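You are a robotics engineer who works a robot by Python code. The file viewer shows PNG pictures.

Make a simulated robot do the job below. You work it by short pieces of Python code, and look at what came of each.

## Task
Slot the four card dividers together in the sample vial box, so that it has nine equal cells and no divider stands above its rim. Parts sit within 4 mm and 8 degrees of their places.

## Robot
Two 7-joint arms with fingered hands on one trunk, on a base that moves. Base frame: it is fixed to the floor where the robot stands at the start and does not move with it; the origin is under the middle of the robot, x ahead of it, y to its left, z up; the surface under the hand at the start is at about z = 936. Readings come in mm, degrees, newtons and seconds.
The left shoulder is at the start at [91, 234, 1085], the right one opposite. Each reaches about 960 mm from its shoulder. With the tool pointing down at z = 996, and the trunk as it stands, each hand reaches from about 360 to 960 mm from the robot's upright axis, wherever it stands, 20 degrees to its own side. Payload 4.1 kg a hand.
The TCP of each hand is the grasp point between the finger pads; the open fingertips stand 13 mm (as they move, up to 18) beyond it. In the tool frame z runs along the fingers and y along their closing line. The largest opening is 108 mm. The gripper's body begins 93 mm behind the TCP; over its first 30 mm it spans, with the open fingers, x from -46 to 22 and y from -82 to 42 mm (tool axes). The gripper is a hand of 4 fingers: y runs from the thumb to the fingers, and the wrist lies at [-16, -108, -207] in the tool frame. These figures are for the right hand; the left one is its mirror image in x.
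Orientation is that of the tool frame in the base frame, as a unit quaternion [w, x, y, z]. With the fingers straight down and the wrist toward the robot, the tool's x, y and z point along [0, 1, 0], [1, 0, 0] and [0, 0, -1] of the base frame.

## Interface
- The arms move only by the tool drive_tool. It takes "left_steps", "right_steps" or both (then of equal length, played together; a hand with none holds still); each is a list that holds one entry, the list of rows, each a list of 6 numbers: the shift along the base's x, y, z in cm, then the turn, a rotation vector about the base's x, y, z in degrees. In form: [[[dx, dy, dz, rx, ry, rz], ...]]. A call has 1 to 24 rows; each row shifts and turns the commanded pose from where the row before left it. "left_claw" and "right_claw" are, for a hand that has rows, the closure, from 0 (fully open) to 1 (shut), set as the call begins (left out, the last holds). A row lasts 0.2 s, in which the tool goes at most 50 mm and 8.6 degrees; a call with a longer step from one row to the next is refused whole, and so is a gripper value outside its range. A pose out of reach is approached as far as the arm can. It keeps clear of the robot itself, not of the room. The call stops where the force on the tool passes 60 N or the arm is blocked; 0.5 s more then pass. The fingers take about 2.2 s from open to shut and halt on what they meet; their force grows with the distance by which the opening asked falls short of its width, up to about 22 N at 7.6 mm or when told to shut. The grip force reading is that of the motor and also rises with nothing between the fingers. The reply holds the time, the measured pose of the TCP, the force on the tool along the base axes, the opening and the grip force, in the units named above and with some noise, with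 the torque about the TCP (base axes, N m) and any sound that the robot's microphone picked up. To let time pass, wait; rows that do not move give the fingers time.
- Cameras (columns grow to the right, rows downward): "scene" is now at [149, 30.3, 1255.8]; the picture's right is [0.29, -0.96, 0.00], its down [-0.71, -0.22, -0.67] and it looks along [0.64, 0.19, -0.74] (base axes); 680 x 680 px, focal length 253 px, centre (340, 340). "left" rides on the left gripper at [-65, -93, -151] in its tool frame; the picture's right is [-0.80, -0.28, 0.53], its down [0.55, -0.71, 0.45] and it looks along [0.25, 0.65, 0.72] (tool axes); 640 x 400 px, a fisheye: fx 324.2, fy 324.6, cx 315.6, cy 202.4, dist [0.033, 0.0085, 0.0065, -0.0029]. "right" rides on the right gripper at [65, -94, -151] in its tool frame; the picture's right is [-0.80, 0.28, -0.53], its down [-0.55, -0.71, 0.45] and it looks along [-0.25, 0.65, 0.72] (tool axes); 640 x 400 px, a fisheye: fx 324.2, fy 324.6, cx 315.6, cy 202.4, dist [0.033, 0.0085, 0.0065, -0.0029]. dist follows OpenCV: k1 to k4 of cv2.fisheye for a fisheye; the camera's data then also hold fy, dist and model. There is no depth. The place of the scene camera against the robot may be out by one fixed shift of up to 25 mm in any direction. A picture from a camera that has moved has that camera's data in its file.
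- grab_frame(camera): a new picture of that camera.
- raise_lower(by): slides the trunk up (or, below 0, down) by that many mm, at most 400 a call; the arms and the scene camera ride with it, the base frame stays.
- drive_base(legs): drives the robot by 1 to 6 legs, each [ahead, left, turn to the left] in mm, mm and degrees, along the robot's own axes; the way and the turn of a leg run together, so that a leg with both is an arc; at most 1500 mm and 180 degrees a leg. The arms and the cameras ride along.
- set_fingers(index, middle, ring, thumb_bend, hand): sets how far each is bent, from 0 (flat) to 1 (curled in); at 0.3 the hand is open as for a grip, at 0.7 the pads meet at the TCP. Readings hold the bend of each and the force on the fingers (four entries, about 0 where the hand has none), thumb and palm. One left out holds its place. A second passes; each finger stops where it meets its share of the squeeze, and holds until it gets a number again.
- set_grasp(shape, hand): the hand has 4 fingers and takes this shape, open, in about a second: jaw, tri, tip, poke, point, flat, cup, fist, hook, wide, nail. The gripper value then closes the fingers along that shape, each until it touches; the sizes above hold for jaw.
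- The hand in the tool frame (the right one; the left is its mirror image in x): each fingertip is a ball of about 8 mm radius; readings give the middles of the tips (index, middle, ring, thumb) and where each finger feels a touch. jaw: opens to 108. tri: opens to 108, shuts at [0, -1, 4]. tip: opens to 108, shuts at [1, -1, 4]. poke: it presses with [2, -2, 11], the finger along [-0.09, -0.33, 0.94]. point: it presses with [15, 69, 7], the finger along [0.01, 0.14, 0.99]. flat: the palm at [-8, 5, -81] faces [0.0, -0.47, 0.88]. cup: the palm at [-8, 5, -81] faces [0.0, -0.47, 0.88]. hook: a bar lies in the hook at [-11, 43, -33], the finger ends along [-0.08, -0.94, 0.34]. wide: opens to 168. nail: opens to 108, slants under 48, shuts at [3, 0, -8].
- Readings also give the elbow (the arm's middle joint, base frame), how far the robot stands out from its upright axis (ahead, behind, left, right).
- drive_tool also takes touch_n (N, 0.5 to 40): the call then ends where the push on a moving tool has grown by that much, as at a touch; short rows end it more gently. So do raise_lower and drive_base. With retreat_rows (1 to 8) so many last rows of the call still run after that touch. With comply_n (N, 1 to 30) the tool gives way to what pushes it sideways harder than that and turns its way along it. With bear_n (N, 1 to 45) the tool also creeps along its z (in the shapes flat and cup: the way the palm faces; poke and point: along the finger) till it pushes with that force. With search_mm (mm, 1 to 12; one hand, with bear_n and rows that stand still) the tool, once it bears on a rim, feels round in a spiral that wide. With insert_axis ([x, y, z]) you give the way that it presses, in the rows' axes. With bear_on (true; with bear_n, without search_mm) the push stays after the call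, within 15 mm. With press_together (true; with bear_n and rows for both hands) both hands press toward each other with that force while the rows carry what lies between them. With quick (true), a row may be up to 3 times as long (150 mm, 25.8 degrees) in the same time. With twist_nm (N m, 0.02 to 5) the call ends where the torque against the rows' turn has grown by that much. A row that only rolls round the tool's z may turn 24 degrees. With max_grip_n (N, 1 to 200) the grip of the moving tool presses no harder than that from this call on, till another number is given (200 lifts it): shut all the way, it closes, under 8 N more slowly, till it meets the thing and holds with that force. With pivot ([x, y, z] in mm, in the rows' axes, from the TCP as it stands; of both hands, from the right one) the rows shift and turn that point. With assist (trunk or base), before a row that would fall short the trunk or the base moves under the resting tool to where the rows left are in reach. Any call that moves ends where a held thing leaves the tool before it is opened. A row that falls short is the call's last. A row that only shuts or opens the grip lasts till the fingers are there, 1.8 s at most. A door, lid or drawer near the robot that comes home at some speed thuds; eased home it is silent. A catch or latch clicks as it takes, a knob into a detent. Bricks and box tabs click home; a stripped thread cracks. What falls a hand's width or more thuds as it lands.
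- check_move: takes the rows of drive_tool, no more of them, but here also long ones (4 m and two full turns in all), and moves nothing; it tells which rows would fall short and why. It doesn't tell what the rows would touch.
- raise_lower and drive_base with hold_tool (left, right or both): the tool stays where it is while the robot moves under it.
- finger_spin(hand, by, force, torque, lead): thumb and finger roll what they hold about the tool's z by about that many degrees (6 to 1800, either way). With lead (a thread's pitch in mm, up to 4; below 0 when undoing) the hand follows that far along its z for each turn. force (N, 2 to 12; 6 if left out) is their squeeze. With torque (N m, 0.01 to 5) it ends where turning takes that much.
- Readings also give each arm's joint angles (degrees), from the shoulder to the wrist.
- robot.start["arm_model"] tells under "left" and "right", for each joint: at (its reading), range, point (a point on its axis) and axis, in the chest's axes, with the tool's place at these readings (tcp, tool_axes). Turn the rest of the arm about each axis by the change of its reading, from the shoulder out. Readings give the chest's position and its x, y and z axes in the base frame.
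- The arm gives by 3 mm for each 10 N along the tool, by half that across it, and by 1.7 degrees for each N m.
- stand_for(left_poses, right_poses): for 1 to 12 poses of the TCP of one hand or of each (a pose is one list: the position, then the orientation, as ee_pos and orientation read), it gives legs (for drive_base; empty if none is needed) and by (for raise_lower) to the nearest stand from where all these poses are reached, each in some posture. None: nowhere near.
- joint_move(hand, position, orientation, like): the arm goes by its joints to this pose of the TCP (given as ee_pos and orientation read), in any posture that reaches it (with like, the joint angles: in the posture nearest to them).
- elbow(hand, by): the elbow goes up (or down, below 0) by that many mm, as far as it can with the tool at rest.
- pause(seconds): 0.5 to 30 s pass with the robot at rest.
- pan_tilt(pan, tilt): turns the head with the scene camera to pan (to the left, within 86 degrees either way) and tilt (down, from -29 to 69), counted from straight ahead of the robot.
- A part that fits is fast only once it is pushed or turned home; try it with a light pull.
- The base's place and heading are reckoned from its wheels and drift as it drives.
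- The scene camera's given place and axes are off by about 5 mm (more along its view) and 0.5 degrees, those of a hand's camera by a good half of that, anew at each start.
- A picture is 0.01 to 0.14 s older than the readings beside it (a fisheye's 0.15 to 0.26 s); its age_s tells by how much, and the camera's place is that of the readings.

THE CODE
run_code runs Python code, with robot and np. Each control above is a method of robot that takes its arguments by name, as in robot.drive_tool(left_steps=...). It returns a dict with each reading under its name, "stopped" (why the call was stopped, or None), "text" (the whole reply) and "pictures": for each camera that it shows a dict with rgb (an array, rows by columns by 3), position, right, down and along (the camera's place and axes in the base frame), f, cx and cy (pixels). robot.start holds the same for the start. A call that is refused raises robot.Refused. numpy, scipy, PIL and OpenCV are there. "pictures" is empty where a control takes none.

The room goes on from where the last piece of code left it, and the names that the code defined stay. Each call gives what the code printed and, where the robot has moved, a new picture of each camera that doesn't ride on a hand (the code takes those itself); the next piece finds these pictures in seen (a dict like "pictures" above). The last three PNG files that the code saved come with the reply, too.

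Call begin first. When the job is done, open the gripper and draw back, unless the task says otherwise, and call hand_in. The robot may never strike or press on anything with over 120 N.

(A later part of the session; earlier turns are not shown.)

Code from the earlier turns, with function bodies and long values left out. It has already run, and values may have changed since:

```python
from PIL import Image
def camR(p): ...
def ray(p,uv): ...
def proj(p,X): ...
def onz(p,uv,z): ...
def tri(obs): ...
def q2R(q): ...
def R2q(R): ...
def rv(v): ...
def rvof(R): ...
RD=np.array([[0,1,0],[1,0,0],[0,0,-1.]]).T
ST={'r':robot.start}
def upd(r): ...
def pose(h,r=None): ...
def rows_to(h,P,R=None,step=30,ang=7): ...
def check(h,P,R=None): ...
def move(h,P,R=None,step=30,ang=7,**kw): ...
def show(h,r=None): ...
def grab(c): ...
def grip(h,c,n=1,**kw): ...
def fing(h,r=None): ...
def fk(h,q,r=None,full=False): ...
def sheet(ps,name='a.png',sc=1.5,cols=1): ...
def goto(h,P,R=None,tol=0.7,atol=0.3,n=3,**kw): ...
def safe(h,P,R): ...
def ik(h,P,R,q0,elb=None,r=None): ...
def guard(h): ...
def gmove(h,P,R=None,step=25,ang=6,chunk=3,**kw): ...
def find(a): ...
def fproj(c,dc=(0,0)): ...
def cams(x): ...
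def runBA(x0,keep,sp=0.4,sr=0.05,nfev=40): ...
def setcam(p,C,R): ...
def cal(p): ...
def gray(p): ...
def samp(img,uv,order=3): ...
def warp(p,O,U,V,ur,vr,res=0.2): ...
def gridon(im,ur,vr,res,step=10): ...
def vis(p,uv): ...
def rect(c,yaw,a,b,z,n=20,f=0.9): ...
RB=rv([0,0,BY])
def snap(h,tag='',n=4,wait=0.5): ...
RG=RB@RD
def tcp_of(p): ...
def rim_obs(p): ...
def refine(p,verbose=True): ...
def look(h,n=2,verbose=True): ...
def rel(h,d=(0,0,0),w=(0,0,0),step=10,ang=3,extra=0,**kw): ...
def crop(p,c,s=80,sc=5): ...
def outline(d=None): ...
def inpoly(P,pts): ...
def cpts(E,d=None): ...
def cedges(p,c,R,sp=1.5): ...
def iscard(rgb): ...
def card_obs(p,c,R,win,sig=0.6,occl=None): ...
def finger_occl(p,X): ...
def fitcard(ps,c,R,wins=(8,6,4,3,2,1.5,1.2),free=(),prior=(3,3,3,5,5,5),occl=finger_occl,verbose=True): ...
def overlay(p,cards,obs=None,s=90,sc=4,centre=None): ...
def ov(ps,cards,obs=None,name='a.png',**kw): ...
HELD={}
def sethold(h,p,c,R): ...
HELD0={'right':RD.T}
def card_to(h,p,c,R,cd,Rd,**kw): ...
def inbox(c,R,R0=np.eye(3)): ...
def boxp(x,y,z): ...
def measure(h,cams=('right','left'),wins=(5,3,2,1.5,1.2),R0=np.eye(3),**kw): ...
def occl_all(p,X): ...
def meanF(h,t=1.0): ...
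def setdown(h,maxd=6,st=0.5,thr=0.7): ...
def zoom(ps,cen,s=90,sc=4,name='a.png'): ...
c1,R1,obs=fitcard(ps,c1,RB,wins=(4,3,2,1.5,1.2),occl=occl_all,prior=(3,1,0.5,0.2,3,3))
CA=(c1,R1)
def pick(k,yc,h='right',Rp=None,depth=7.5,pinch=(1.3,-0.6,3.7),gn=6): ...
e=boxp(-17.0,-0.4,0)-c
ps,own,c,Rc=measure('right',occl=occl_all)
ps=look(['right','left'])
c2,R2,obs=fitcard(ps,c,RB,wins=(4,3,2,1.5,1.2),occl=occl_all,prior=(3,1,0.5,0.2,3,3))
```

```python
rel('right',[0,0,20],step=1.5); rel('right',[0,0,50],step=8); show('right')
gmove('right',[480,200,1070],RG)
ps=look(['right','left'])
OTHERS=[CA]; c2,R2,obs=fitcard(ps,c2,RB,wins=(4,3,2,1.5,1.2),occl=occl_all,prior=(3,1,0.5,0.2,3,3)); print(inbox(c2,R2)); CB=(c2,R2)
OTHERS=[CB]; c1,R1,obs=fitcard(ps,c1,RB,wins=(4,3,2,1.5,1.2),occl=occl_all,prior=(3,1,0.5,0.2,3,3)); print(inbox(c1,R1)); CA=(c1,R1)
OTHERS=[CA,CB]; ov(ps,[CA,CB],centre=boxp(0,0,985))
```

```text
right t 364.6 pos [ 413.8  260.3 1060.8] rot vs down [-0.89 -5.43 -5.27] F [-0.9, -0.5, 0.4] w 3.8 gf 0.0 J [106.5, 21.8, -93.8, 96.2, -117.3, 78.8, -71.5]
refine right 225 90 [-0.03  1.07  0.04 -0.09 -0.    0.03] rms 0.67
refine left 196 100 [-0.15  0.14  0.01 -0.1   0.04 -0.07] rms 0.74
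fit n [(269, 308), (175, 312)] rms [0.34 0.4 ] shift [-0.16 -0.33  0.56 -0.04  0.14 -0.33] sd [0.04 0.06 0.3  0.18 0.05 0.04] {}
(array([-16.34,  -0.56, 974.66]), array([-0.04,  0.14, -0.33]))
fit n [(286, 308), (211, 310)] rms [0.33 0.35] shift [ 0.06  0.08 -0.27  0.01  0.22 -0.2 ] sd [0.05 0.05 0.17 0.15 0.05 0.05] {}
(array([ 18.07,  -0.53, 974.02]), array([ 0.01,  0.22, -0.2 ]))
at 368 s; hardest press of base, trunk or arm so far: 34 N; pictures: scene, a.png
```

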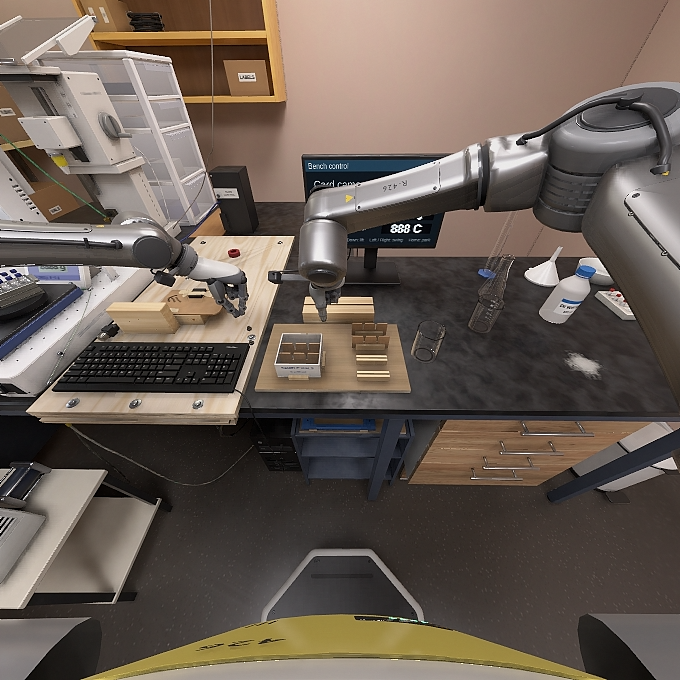

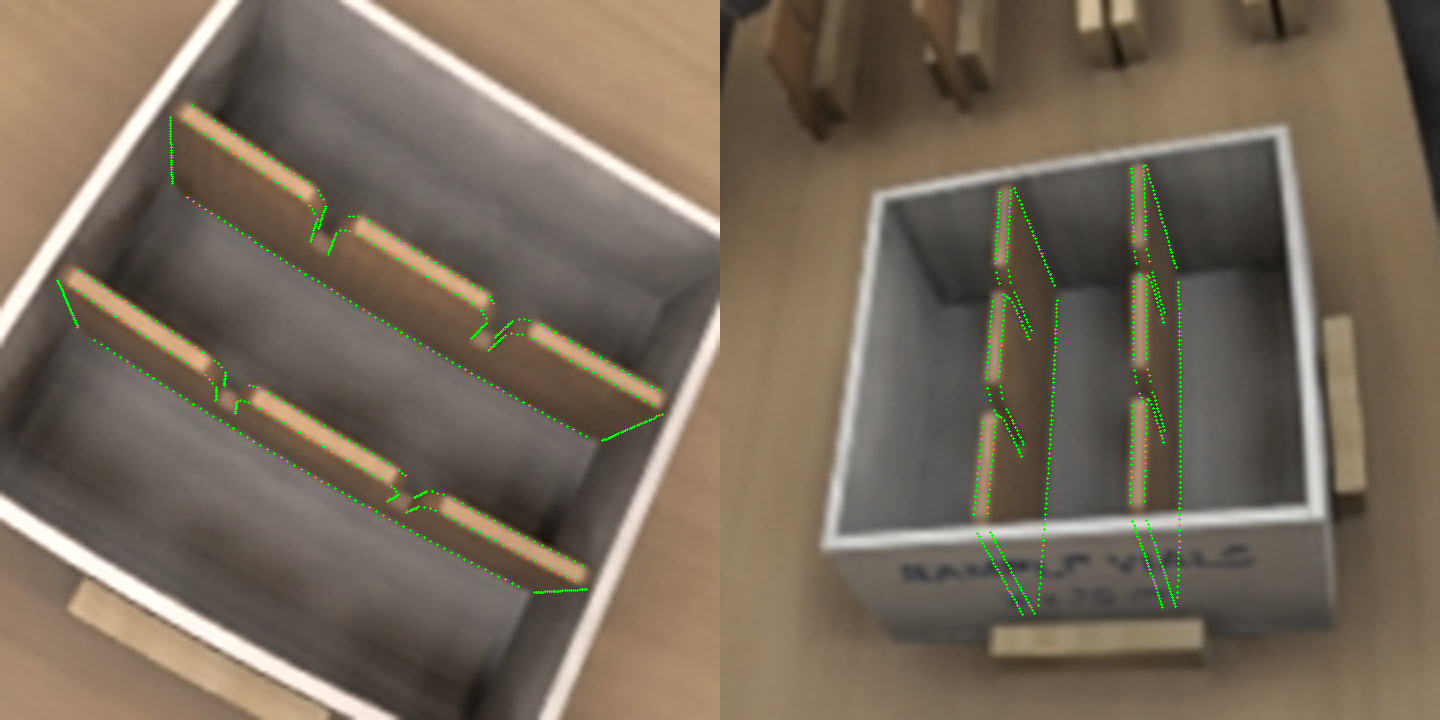

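```python
qL=ST['r']['left_joint angles']; qR=ST['r']['right_joint angles']; print(qL,qR)
def Rho(h,phi,yaw=0,el=0):
    return rv([0,0,yaw])@rv([el,0,0])@rv([0,phi,0])@rv([90 if h=='right' else -90,0,0])@RD
def pathik(h,P1,R1,q0,P0=None,R0=None,n=6,elb=1330):
    if P0 is None: P0,R0=pose(h)
    q=np.array(q0,float); out=[]
    for t in np.linspace(0,1,n+1)[1:]:
        s=ik(h,P0+(np.array(P1)-P0)*t,rv(rvof(R1@R0.T)*t)@R0,q,elb); q=s[0]; out.append(s)
    return out
for z in [1130,1200]:
  for phi in [0,30,50,70,90]:
    for h,q,y in [('right',qR,150),('left',qL,190)]:
        o=pathik(h,[470,y,z],Rho(h,phi),q)
        print(z,phi,h,np.round(o[-1][0]),round(o[-1][1],1),np.round(o[-1][2]),'J6 path',[int(s[0][5]) for s in o])
```

```text
[88.2, 75.5, -93.5, 111.4, 102.5, -35.0, -7.3] [102.8, 32.7, -93.8, 90.9, -112.7, 67.7, -90.6]
1130 0 right [  48.   54.  -53.  104. -148.    1.  -52.] 0.1 [ 183. -336. 1161.] J6 path [66, 50, 33, 19, 12, 0]
1130 0 left [  81.   60. -103.  120.  122.   38.   53.] 0.0 [ 230.  637. 1321.] J6 path [-38, -30, -20, -12, 0, 37]
1130 30 right [ 82.  60. -99. 101. -94. -10. -61.] 0.0 [ 234. -315. 1329.] J6 path [68, 55, 40, 24, 6, -10]
1130 30 left [ 88.  63. -99. 118. 153.  15.  56.] 0.0 [ 224.  638. 1363.] J6 path [-41, -36, -28, -15, 0, 15]
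1130 50 right [  75.   61.  -94.  105.  -29.    4. -115.] 0.0 [ 221. -332. 1295.] J6 path [70, 60, 47, 33, 17, 4]
1130 50 left [  99.   61. -109.  116.  149.    5.   83.] 0.0 [ 229.  613. 1413.] J6 path [-44, -42, -36, -27, -14, 5]
1130 70 right [ 81.  60. -98. 100. -27.  19. -97.] 0.0 [ 232. -318. 1323.] J6 path [73, 65, 55, 44, 32, 19]
1130 70 left [ 80.  64. -85. 116. 106. -20. 135.] 0.0 [ 215.  654. 1331.] J6 path [-48, -49, -47, -41, -32, -20]
1130 90 right [ 83.  58. -98.  93. -23.  36. -83.] 0.0 [ 243. -303. 1327.] J6 path [76, 71, 64, 56, 46, 36]
1130 90 left [ 80.  61. -79. 106. 131. -38. 130.] 0.0 [ 228.  638. 1331.] J6 path [-52, -57, -58, -55, -48, -37]
1200 0 right [  57.   59.  -54.  110. -159.    8.  -32.] 0.0 [ 196. -347. 1221.] J6 path [67, 53, 36, 21, 12, 7]
1200 0 left [ 79.  66. -86. 123. 138.  26.  41.] 0.0 [ 205.  664. 1329.] J6 path [-39, -33, -23, -12, 7, 25]
1200 30 right [ 75.  64. -83. 105. -68.   2. -89.] 0.0 [ 211. -342. 1308.] J6 path [70, 59, 46, 31, 16, 1]
1200 30 left [  99.   66. -102.  120.  161.   12.   57.] 0.0 [ 208.  636. 1421.] J6 path [-43, -40, -32, -21, 0, 12]
1200 50 right [ 79.  64. -85. 103. -53.  15. -86.] 0.0 [ 215. -337. 1325.] J6 path [72, 64, 53, 41, 28, 14]
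1200 50 left [ 75.  68. -79. 123.  66. -17. 156.] 0.0 [ 193.  676. 1318.] J6 path [-46, -46, -41, -34, -24, -16]
1200 70 right [ 80.  62. -83.  98. -45.  30. -76.] 0.0 [ 224. -327. 1328.] J6 path [75, 69, 61, 52, 42, 30]
1200 70 left [ 77.  66. -71. 117. 106. -31. 140.] 0.0 [ 204.  664. 1331.] J6 path [-50, -53, -52, -47, -40, -31]
1200 90 right [ 81.  59. -84.  91. -36.  45. -68.] 0.0 [ 237. -311. 1328.] J6 path [77, 75, 70, 64, 55, 45]
1200 90 left [ 79.  62. -67. 108. 126. -47. 139.] 0.0 [ 220.  647. 1331.] J6 path [-54, -61, -63, -62, -56, -46]
at 368 s; hardest press of base, trunk or arm so far: 34 N; pictures: none, as the robot has not moved
```

```python
q=pick(2,76.5)
r=rel('right',[0,0,25],step=4); r=rel('right',[0,0,70],step=10); show('right'); fing('right')
q=look('right'); zoom([q],tcp_of(q)[0],100,4)
print(check('right',[470,120,1170],Rho('right',90)))
print(check('left',[470,270,1170],Rho('left',90)))
```

```text
refine right 161 47 [-0.21 -0.37  0.48 -0.12  0.01  0.  ] rms 0.8
[-0.47  0.02 25.25] [0.12 0.   0.21]
right t 375.0 pos [478.5  75.5 989.1] rot vs down [ 0.08 -3.81 -0.81] F [-0.7, -0.4, 0.1] w 21.6 gf 0.1 J [94.0, 45.5, -99.8, 103.5, -129.6, 61.2, -83.9]
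refine right 136 45 [ 0.61  0.18  0.29 -0.04 -0.03  0.01] rms 0.74
[1.61 0.3  0.23]
right tip w 0.2 gf 6.1 bend [0.7, 1.0, 1.0, 0.69] tips [[2.4, 5.3, 3.6], [-8.7, -4.3, -62.1], [-26.9, -6.4, -69.4], [1.1, -8.9, 3.1]] ff [5.8, 0.1, 0.0, 0.1, 5.8, 0.0]
right t 378.8 pos [478.4  75.5 989.1] rot vs down [ 0.08 -3.65 -0.73] F [-0.1, -0.4, -0.1] w 0.2 gf 6.1 J [94.0, 45.5, -99.8, 103.5, -129.6, 61.2, -83.8]
refine right 140 45 [ 0.42  0.24  0.17 -0.04 -0.03  0.01] rms 0.77
right t 383.6 pos [ 479.5   74.  1086. ] rot vs down [ 0.08 -3.65 -0.73] F [0.2, -0.3, -0.4] w 0.2 gf 6.2 J [102.7, 50.6, -97.4, 105.1, -118.0, 62.8, -91.3]
right tip w 0.2 gf 6.2 bend [0.7, 1.0, 1.0, 0.69] tips [[2.4, 5.3, 3.6], [-8.8, -3.4, -63.4], [-27.9, -5.5, -71.3], [1.1, -8.9, 3.1]] ff [5.8, 0.0, 0.1, 0.0, 5.8, 0.0]
refine right 176 55 [-0.05 -0.27 -0.16 -0.04 -0.02  0.  ] rms 0.65
every row is in reach
right fingertips at the last pose, as now bent (base frame): [[473.0, 124.0, 1165.0], [461.0, 57.0, 1172.0], [442.0, 49.0, 1175.0], [472.0, 123.0, 1179.0]]
every row is in reach
left fingertips at the last pose, as now bent (base frame): [[470.0, 267.0, 1166.0], [459.0, 332.0, 1174.0], [441.0, 340.0, 1176.0], [469.0, 268.0, 1178.0]]
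at 385 s; hardest press of base, trunk or arm so far: 34 N; pictures: scene, a.png
```

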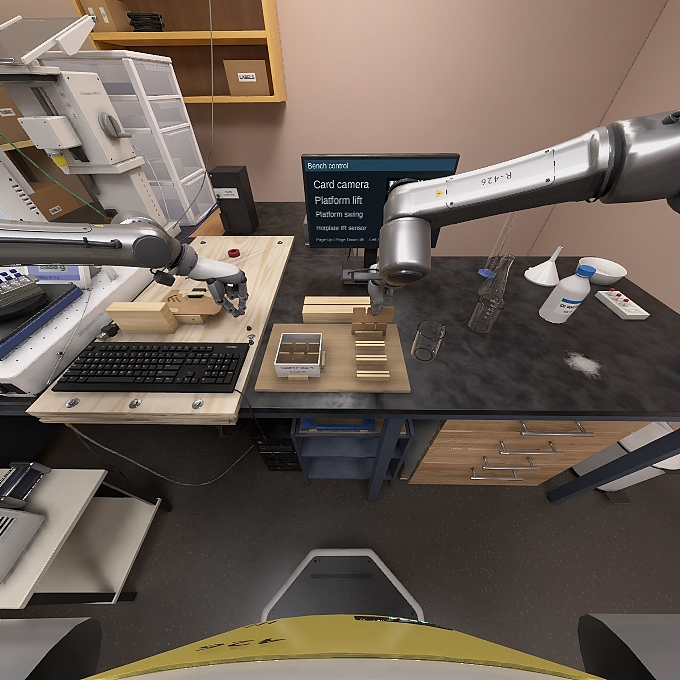

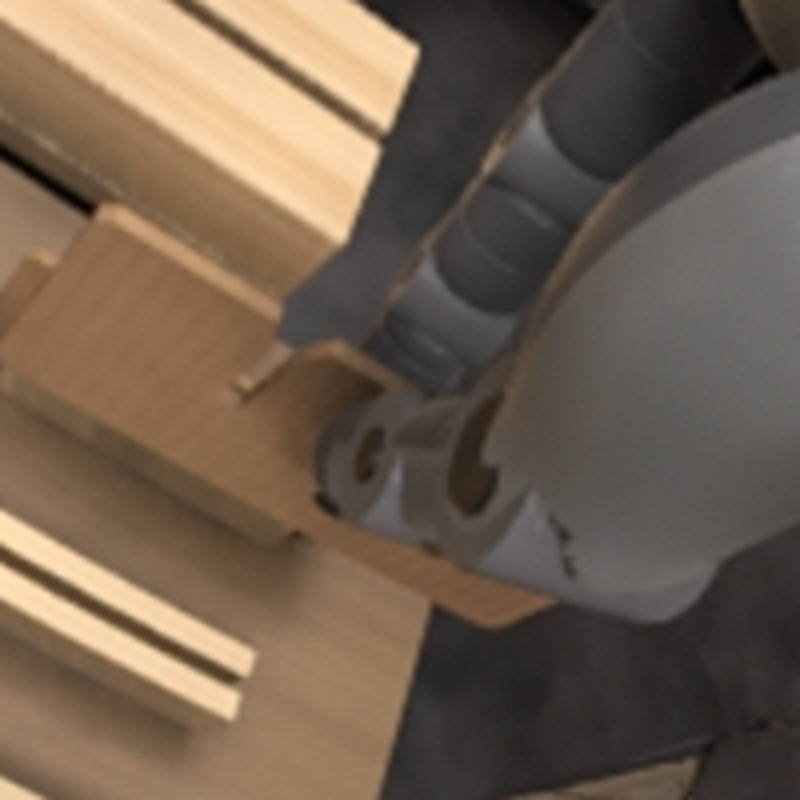

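```python
gmove('right',[470,110,1180]); gmove('right',[470,130,1180],Rho('right',90),ang=5); show('right'); fing('right'); print(ST['r']['right_elbow'])
gmove('left',[480,360,1180]); gmove('left',[470,330,1180],Rho('left',90),ang=5); show('left'); print(ST['r']['left_elbow'])
grip('left',0.8); fing('left')
gmove('left',[470,240,1180],Rho('left',90)); show('left')
ps=look(['right','left']); sheet(ps,'b.png',1.8)
```

```text
right t 396.9 pos [ 470.3  128.8 1180.3] rot vs down [ 69.5   69.11 -69.4 ] F [0.8, -0.4, 0.4] w 0.3 gf 5.8 J [72.8, 59.8, -74.4, 90.9, -43.3, 48.7, -66.0]
right tip w 0.3 gf 5.8 bend [0.7, 1.0, 1.0, 0.69] tips [[2.4, 5.3, 3.6], [-8.8, -3.4, -63.4], [-27.9, -5.5, -71.3], [1.1, -8.9, 3.1]] ff [5.9, 0.0, 0.0, 0.0, 5.8, 0.0]
[223.1, -326.3, 1295.2]
left t 411.7 pos [ 471.4  330.4 1178.2] rot vs down [-68.87  69.46  69.36] F [-0.5, 0.0, -1.5] w 0.1 gf 4.8 J [83.3, 75.2, -80.2, 100.4, 148.1, -53.6, 112.1]
[160.0, 694.7, 1375.9]
left tip w 20.6 gf 0.0 bend [0.62, 0.93, 0.95, 0.62] tips [[0.2, 18.9, 4.5], [9.4, -3.9, -51.2], [26.7, -7.9, -60.5], [0.3, -18.6, 3.2]] ff [0.0, 0.0, 0.0, 0.0, 0.0, 0.1]
left t 414.9 pos [ 470.2  239.9 1182. ] rot vs down [-69.6   69.4   69.01] F [-0.7, 0.2, -0.5] w 20.8 gf 0.0 J [87.0, 68.4, -82.0, 106.0, 142.5, -43.0, 122.4]
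refine right 22 56 [ 0.6   0.52 -0.17  0.01 -0.01  0.14] rms 0.97
refine left 49 63 [-0.48  0.17  0.83 -0.04  0.01  0.05] rms 0.92
at 416 s; hardest press of base, trunk or arm so far: 34 N; pictures: scene, b.png
```

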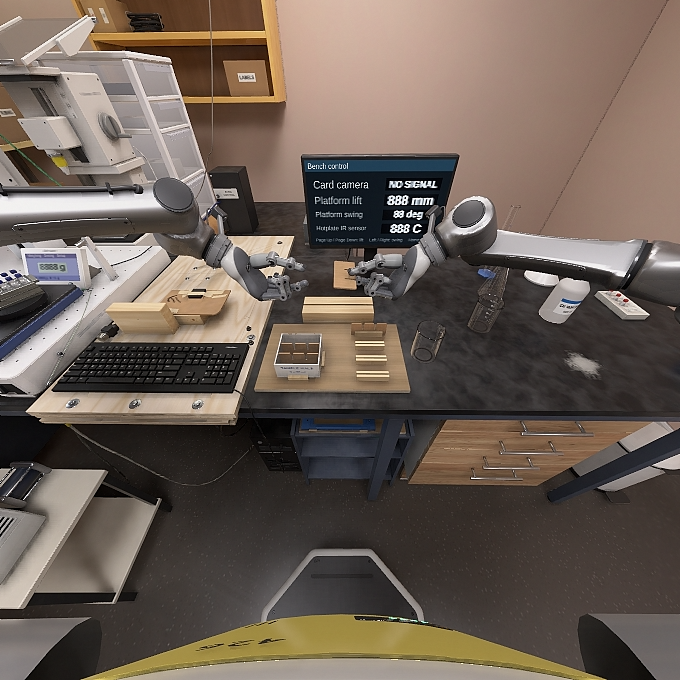

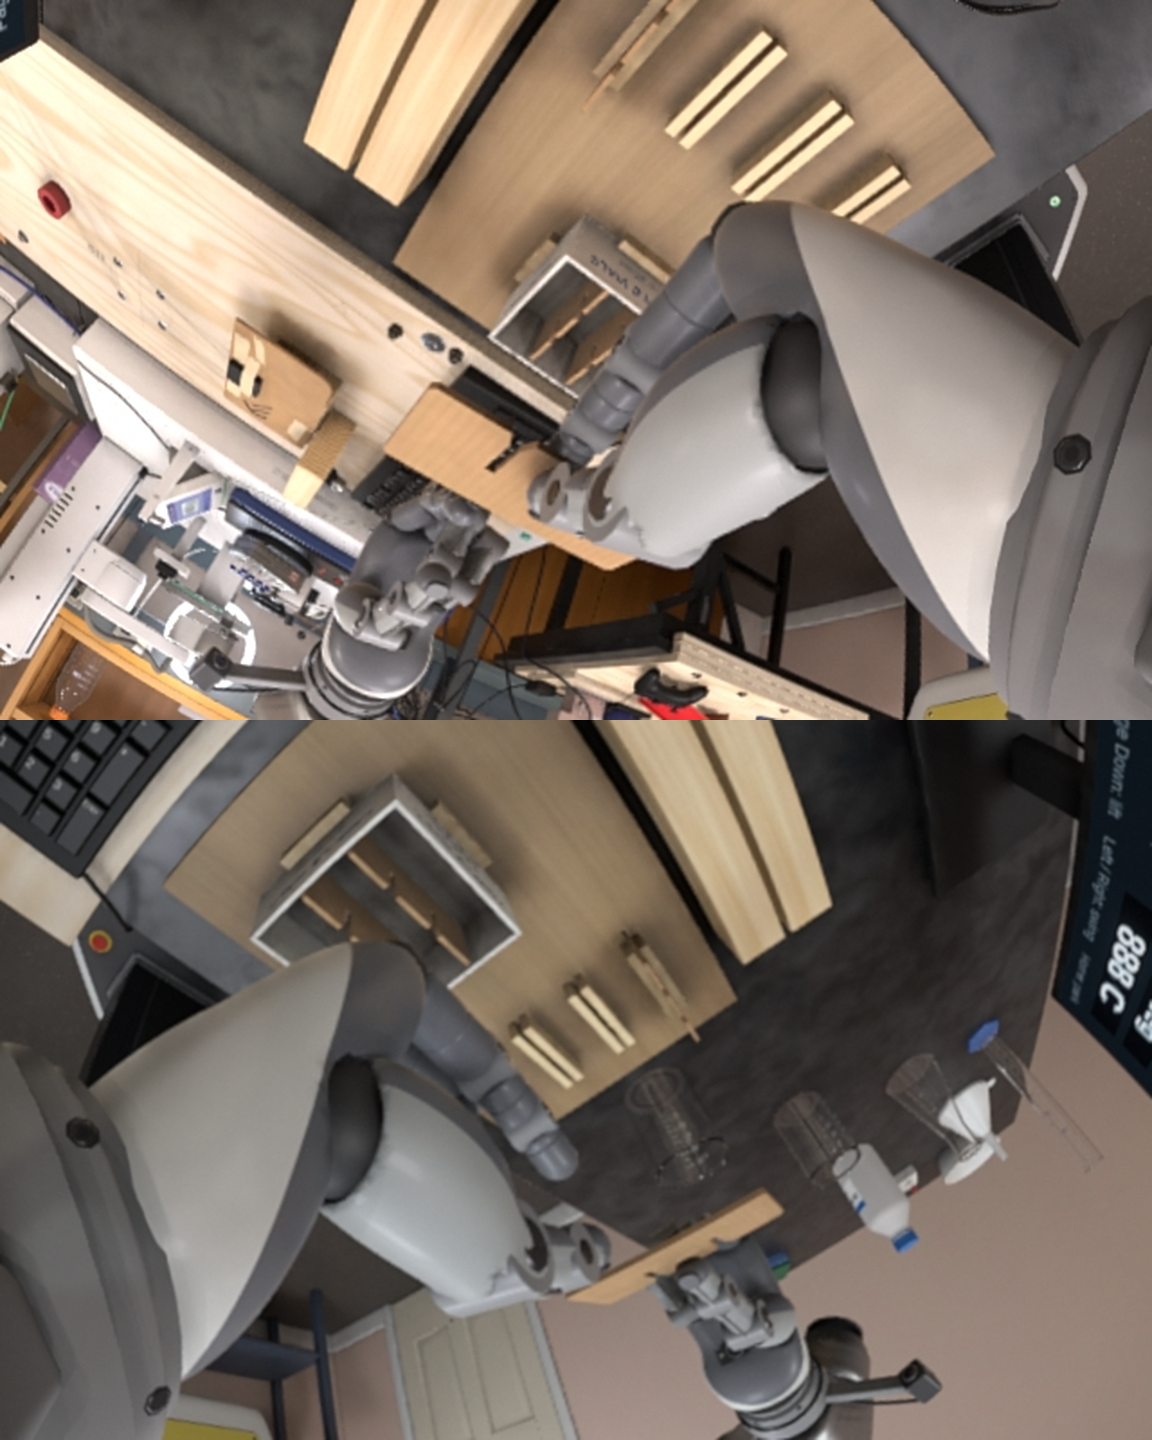

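```python
def remeasure(h,ps,wins=(8,6,4,3,2,1.5,1.2),**kw):
    own=[p for p in ps if p['hand']==h][0]; P,Rt=tcp_of(own)
    c,R,obs=fitcard(ps,P+Rt@HELD[h][0],Rt@HELD[h][1],wins=wins,**kw); sethold(h,own,c,R); ov(ps,[(c,R)],obs); return c,R
c,Rc=remeasure('right',ps); print(c,Rc)
NL=np.array([[0,1,0],[-1,0,0],[0,0,1.]]).T; HELD0['left']=NL
RinL=rv([4.0,0,0])@NL; cinL=np.array([-1.2,-0.6,3.7])+15.0*RinL[:,2]
def left_target(c,Rc):
    Rt=Rc@RinL.T; return c-Rt@cinL,Rt
Pt,Rt=left_target(c,Rc); P,R=tcp_of(ps[1]); print(Pt,P,rvof(Rt@R.T))
d=Pt-35*Rt[:,2]-P
print(robot.check_move(left_steps=[[list((Pt-P)/10)+list(rvof(Rt@R.T))]])['text'])
```

```text
fit n [(164, 332), (293, 323)] rms [0.53 0.45] shift [-2.27 -0.67  0.55 -0.49  0.17 -2.45] sd [0.02 0.04 0.05 0.08 0.08 0.04] {}
in hand [ 1.98 -3.46 17.75] [ 5.85  0.33 -1.62]
[ 471.94  147.04 1183.57] [[ 0.03  1.   -0.  ]
 [ 0.1  -0.01 -0.99]
 [-0.99  0.03 -0.1 ]]
[ 470.8   165.72 1185.12] [ 469.44  239.63 1182.54] [10.27 -1.67 -0.14]
every row is in reach
left fingertips at the last pose, as now bent (base frame): [[471.0, 164.0, 1166.0], [461.0, 215.0, 1197.0], [443.0, 224.0, 1202.0], [469.0, 160.0, 1203.0]]
at 416 s; hardest press of base, trunk or arm so far: 34 N; pictures: scene, a.png
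```

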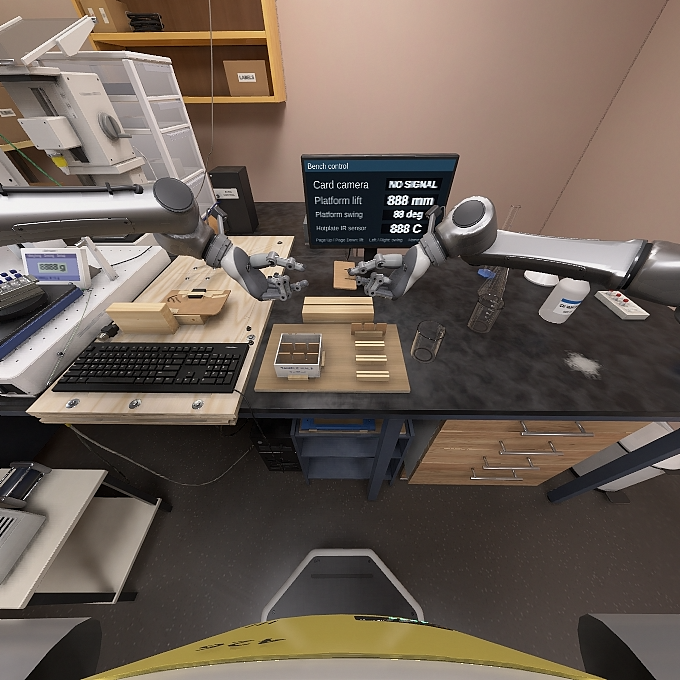

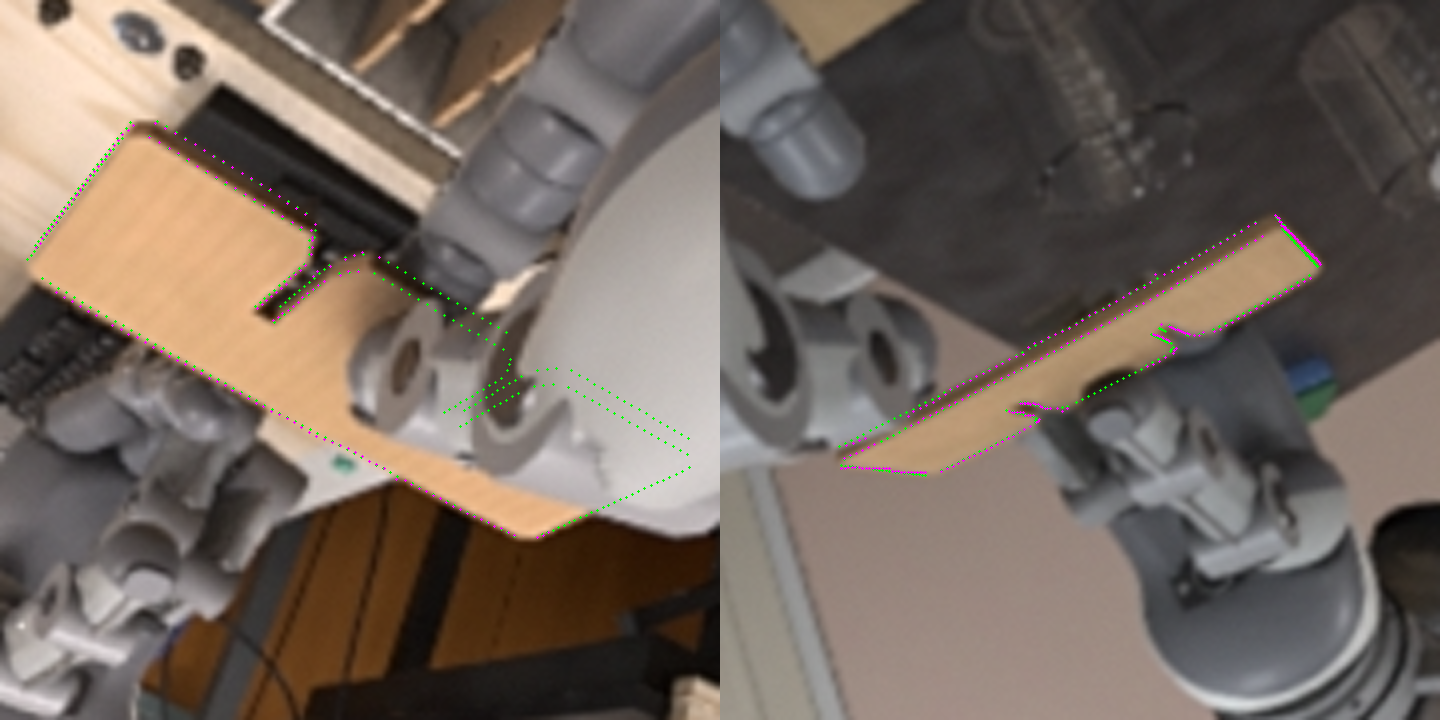

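```python
rel('left',Pt-28*Rt[:,2]-P,rvof(Rt@R.T),step=8,ang=2); show('left')
ps=look(['right','left']); c,Rc=remeasure('right',ps,wins=(4,3,2,1.5,1.2))
Pt,Rt=left_target(c,Rc); P,R=tcp_of(ps[1]); print(R.T@(Pt-P),rvof(Rt@R.T))
r=rel('left',Pt-P,rvof(Rt@R.T),step=3,touch_n=2.5); show('left'); fing('left'); fing('right')
ps=look(['right','left']); c,Rc=remeasure('right',ps,wins=(4,3,2,1.5,1.2))
Pt,Rt=left_target(c,Rc); P,R=tcp_of(ps[1]); print(R.T@(Pt-P),rvof(Rt@R.T))
s=grab('scene'); Image.fromarray(crop(s,proj(s,c)[0],60,7)).save('b.png')
```

```text
left t 418.0 pos [ 469.9  193.3 1188.2] rot vs down [-62.32  60.78  72.48] F [-0.7, -1.0, 0.6] w 20.8 gf 0.1 J [99.6, 62.6, -91.8, 108.1, 133.4, -41.1, 135.9]
refine right 29 56 [ 0.84  0.8  -0.34 -0.    0.01  0.18] rms 1.01
refine left 39 65 [ 0.04 -0.4   1.31 -0.02  0.06  0.07] rms 0.81
fit n [(164, 332), (201, 331)] rms [0.54 0.44] shift [ 0.01 -0.04 -0.08 -0.01 -0.1  -0.1 ] sd [0.03 0.03 0.04 0.08 0.09 0.05] {}
in hand [ 1.94 -3.45 17.83] [ 5.76  0.31 -1.52]
[-0.57 -0.62 27.81] [-0.38 -0.02  0.11]
left t 421.4 pos [ 470.7  166.2 1185. ] rot vs down [-62.82  60.9   72.81] F [-0.9, -1.1, -0.3] w 20.8 gf 0.1 J [100.4, 59.8, -92.7, 108.5, 131.7, -38.1, 139.3]
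left tip w 20.8 gf 0.1 bend [0.62, 0.93, 0.95, 0.62] tips [[0.2, 18.9, 4.5], [9.4, -3.9, -51.2], [26.7, -7.9, -60.5], [0.3, -18.6, 3.2]] ff [0.1, 0.0, 0.1, 0.1, 0.0, 0.1]
right tip w 0.0 gf 5.7 bend [0.7, 1.0, 1.0, 0.69] tips [[2.4, 5.3, 3.6], [-8.8, -3.4, -63.4], [-27.9, -5.5, -71.3], [1.1, -8.9, 3.1]] ff [5.7, 0.0, 0.0, 0.1, 5.8, 0.0]
refine right 30 56 [ 0.8   0.87 -0.27  0.    0.    0.15] rms 0.97
refine left 31 74 [-0.45  0.07  0.96  0.03  0.05 -0.02] rms 0.74
fit n [(156, 332), (129, 331)] rms [0.47 0.62] shift [ 0.69  0.19 -0.64 -0.39  0.9   0.26] sd [0.06 0.04 0.08 0.13 0.1  0.09] {}
in hand [ 2.14 -2.84 18.53] [ 6.65 -0.08 -1.81]
[-0.51  0.96  1.16] [ 1.04 -0.51  0.03]
at 422 s; hardest press of base, trunk or arm so far: 34 N; pictures: scene, a.png, b.png
```

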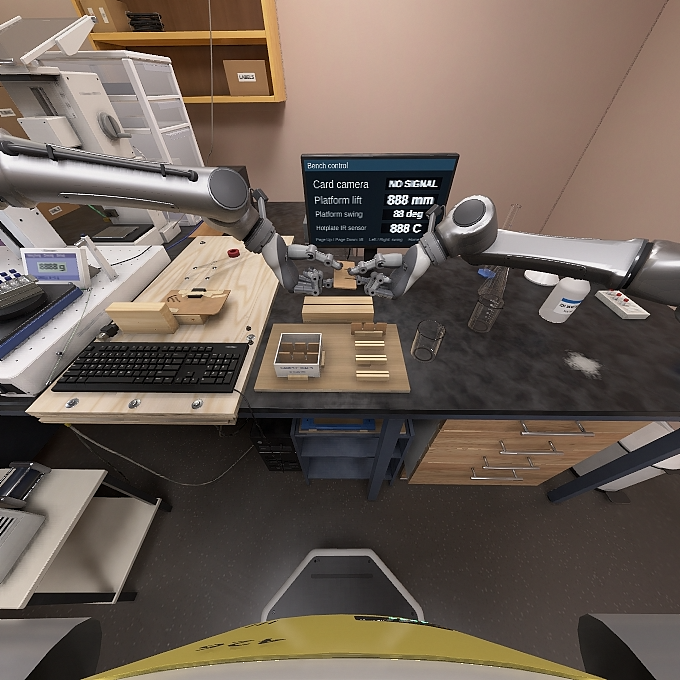

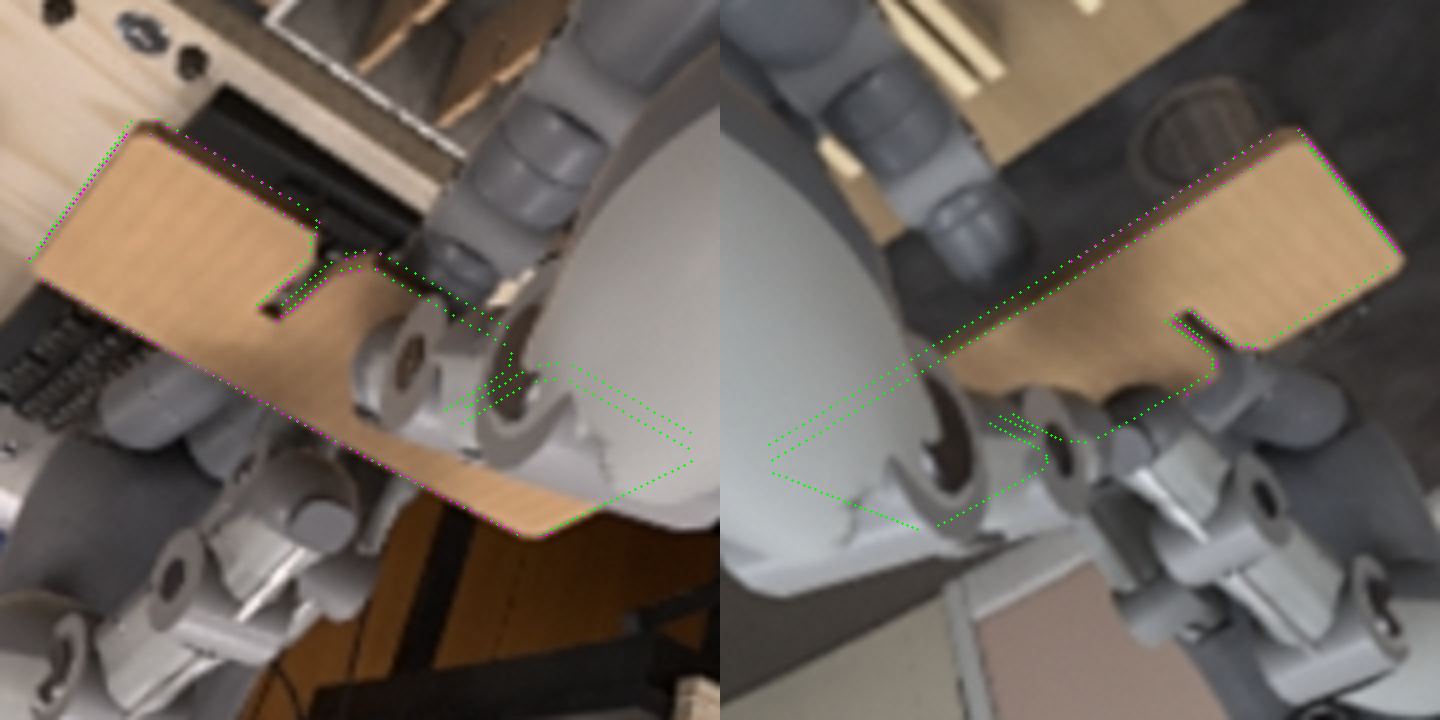

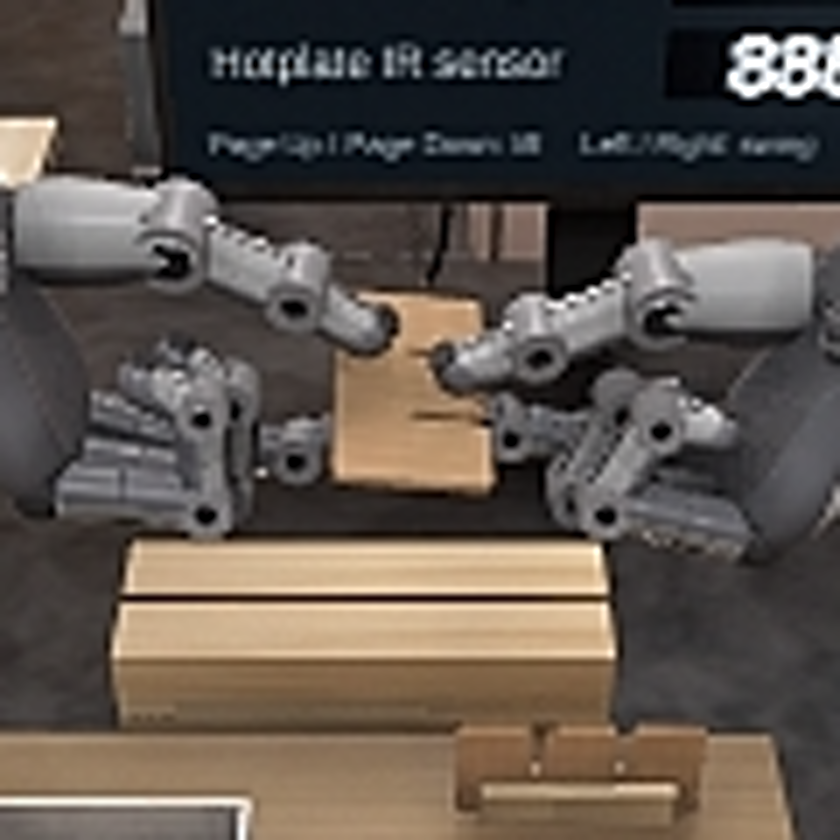

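```python
rel('left',R@np.array([-0.3,0.3,1.0]))
grip('left',0.88); fing('left')
grip('left',1.0,max_grip_n=6); r=upd(robot.pause(seconds=1.0)); fing('left'); fing('right'); print(r['left_mean force'],r['right_mean force'])
ps=look(['right','left']); c,Rc=remeasure('right',ps,wins=(4,3,2,1.5,1.2)); sethold('left',ps[1],c,Rc)
s=grab('scene'); Image.fromarray(crop(s,proj(s,c)[0],60,7)).save('b.png')
```

```text
left tip w 14.6 gf 0.1 bend [0.68, 0.93, 0.96, 0.65] tips [[-1.3, 11.0, 3.0], [9.6, -4.0, -51.4], [26.4, -7.7, -61.0], [0.3, -12.8, 2.1]] ff [0.0, 0.0, 0.1, 0.0, 0.0, 0.0]
left tip w 1.5 gf 5.7 bend [0.7, 1.0, 1.0, 0.7] tips [[-0.6, 7.1, 3.7], [9.3, -2.4, -63.5], [27.4, -5.2, -71.1], [-0.8, -7.2, 2.6]] ff [4.8, 0.0, 0.0, 0.0, 5.0, 0.0]
right tip w 0.0 gf 5.8 bend [0.7, 1.0, 1.0, 0.69] tips [[2.2, 6.2, 4.1], [-8.8, -3.4, -63.4], [-27.9, -5.5, -71.3], [1.1, -8.9, 3.1]] ff [6.0, 0.0, 0.0, 0.0, 5.9, 0.1]
[-0.22, 0.0, 0.33] [-0.06, 0.13, -0.3]
refine right 31 56 [ 0.84  0.89 -0.35 -0.    0.03  0.17] rms 0.97
refine left 33 75 [0.29 0.3  0.28 0.07 0.02 0.01] rms 0.78
fit n [(153, 332), (145, 331)] rms [0.47 0.53] shift [-0.57  0.37  1.7   0.83 -2.19  0.43] sd [0.03 0.03 0.04 0.07 0.07 0.04] {}
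in hand [ 2.5  -3.22 16.77] [ 4.47  0.81 -2.19]
in hand [-1.78 -1.62 19.83] [5.17 0.72 0.92]
at 428 s; hardest press of base, trunk or arm so far: 34 N; pictures: scene, a.png, b.png
```

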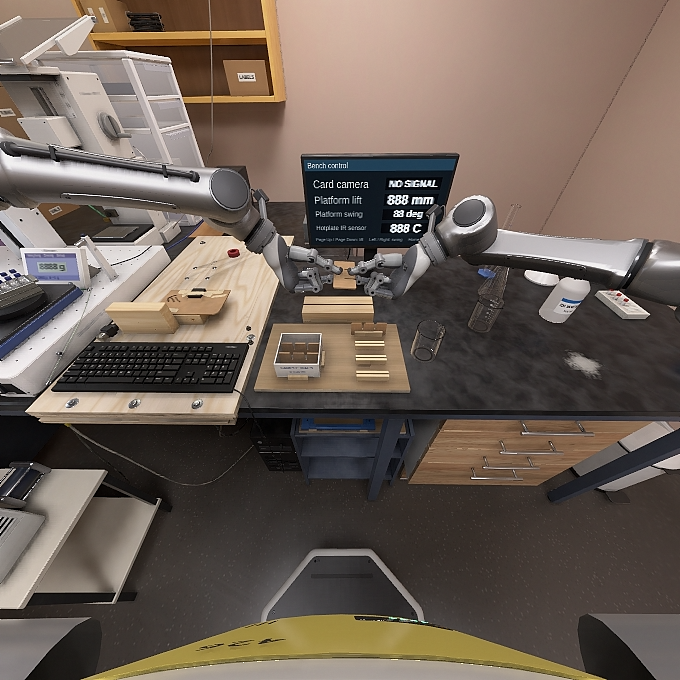

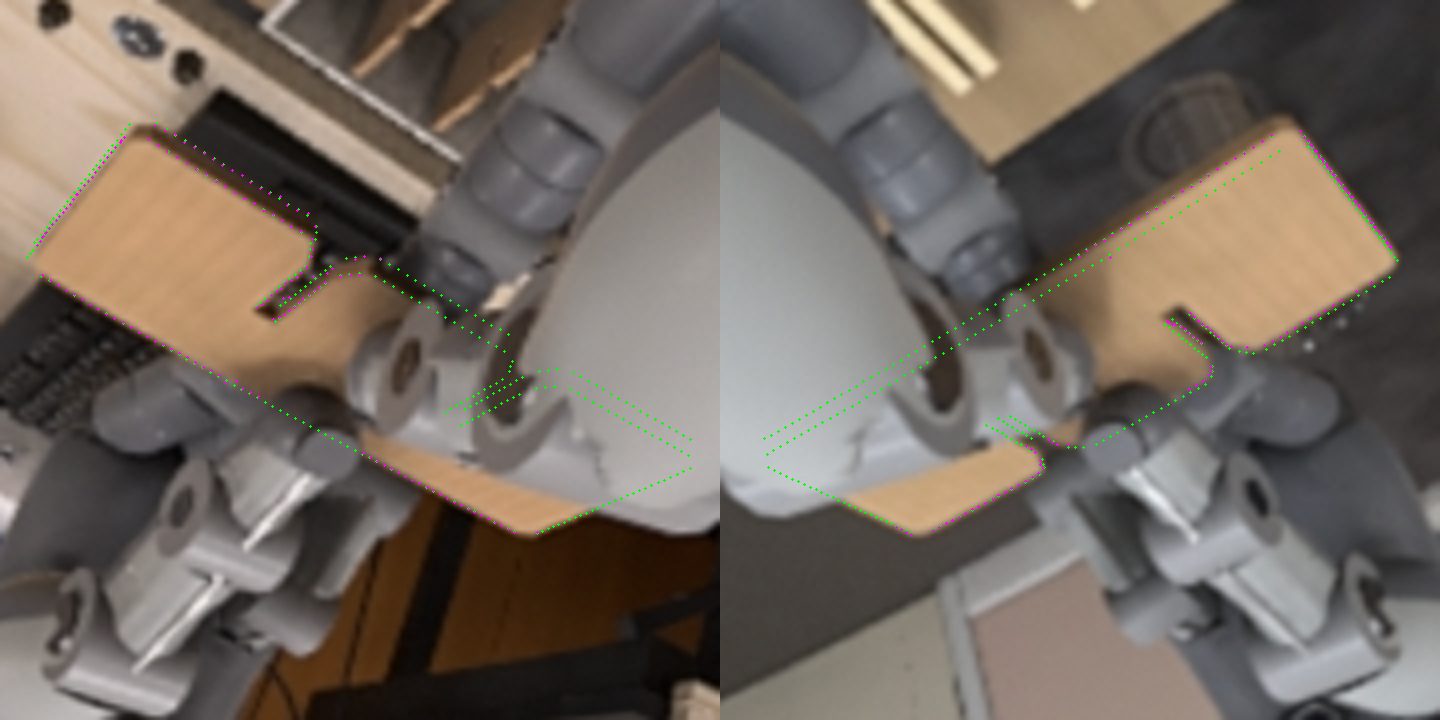

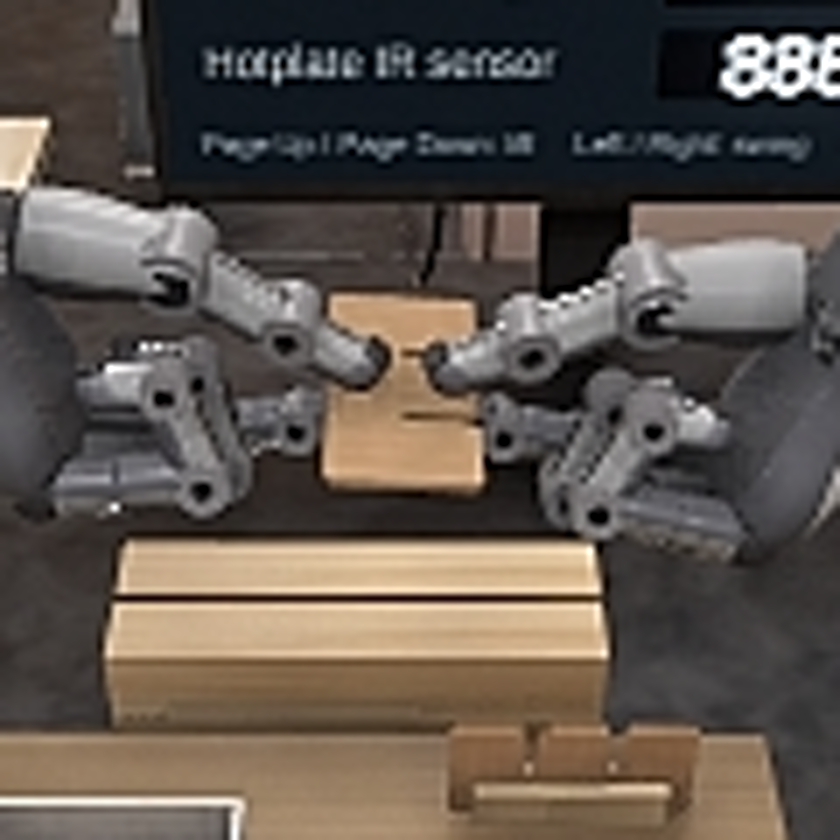

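```python
grip('right',0.82,n=2); fing('right'); fing('left')
P,R=pose('right'); rel('right',-45*R[:,2],step=5); fing('left')
HELD['left']=(np.array([-1.5,-1.7,18.3]),rv([4.5,0.3,0.6])@NL)
ps=look(['right','left']); c,Rc=remeasure('left',ps,wins=(4,3,2,1.5,1.2))
```

```text
right tip w 18.9 gf 0.0 bend [0.62, 0.93, 0.95, 0.63] tips [[0.7, 16.6, 5.7], [-9.9, -3.9, -52.1], [-27.7, -7.6, -59.9], [-0.1, -19.3, 3.4]] ff [0.0, 0.0, 0.0, 0.1, 0.0, 0.0]
left tip w 1.8 gf 5.9 bend [0.7, 1.0, 1.0, 0.71] tips [[-0.6, 7.1, 3.7], [9.3, -2.4, -63.5], [27.4, -5.2, -71.1], [-0.7, -8.5, 2.8]] ff [4.9, 0.1, 0.0, 0.0, 4.8, 0.1]
left tip w 1.4 gf 6.1 bend [0.7, 1.0, 1.0, 0.7] tips [[-0.6, 7.1, 3.7], [9.3, -2.4, -63.5], [27.4, -5.2, -71.1], [-0.7, -8.5, 2.8]] ff [4.7, 0.0, 0.1, 0.0, 4.7, 0.0]
refine right 23 59 [-0.16 -0.24 -0.16 -0.02  0.05  0.11] rms 0.86
refine left 39 75 [0.26 0.28 0.32 0.08 0.01 0.01] rms 0.79
fit n [(171, 335), (192, 331)] rms [0.53 0.51] shift [ 0.81  0.09  0.22 -0.17 -0.8  -0.44] sd [0.02 0.03 0.04 0.09 0.09 0.04] {}
in hand [-1.6  -0.91 18.58] [5.3  0.15 0.16]
at 434 s; hardest press of base, trunk or arm so far: 34 N; pictures: scene, a.png
```

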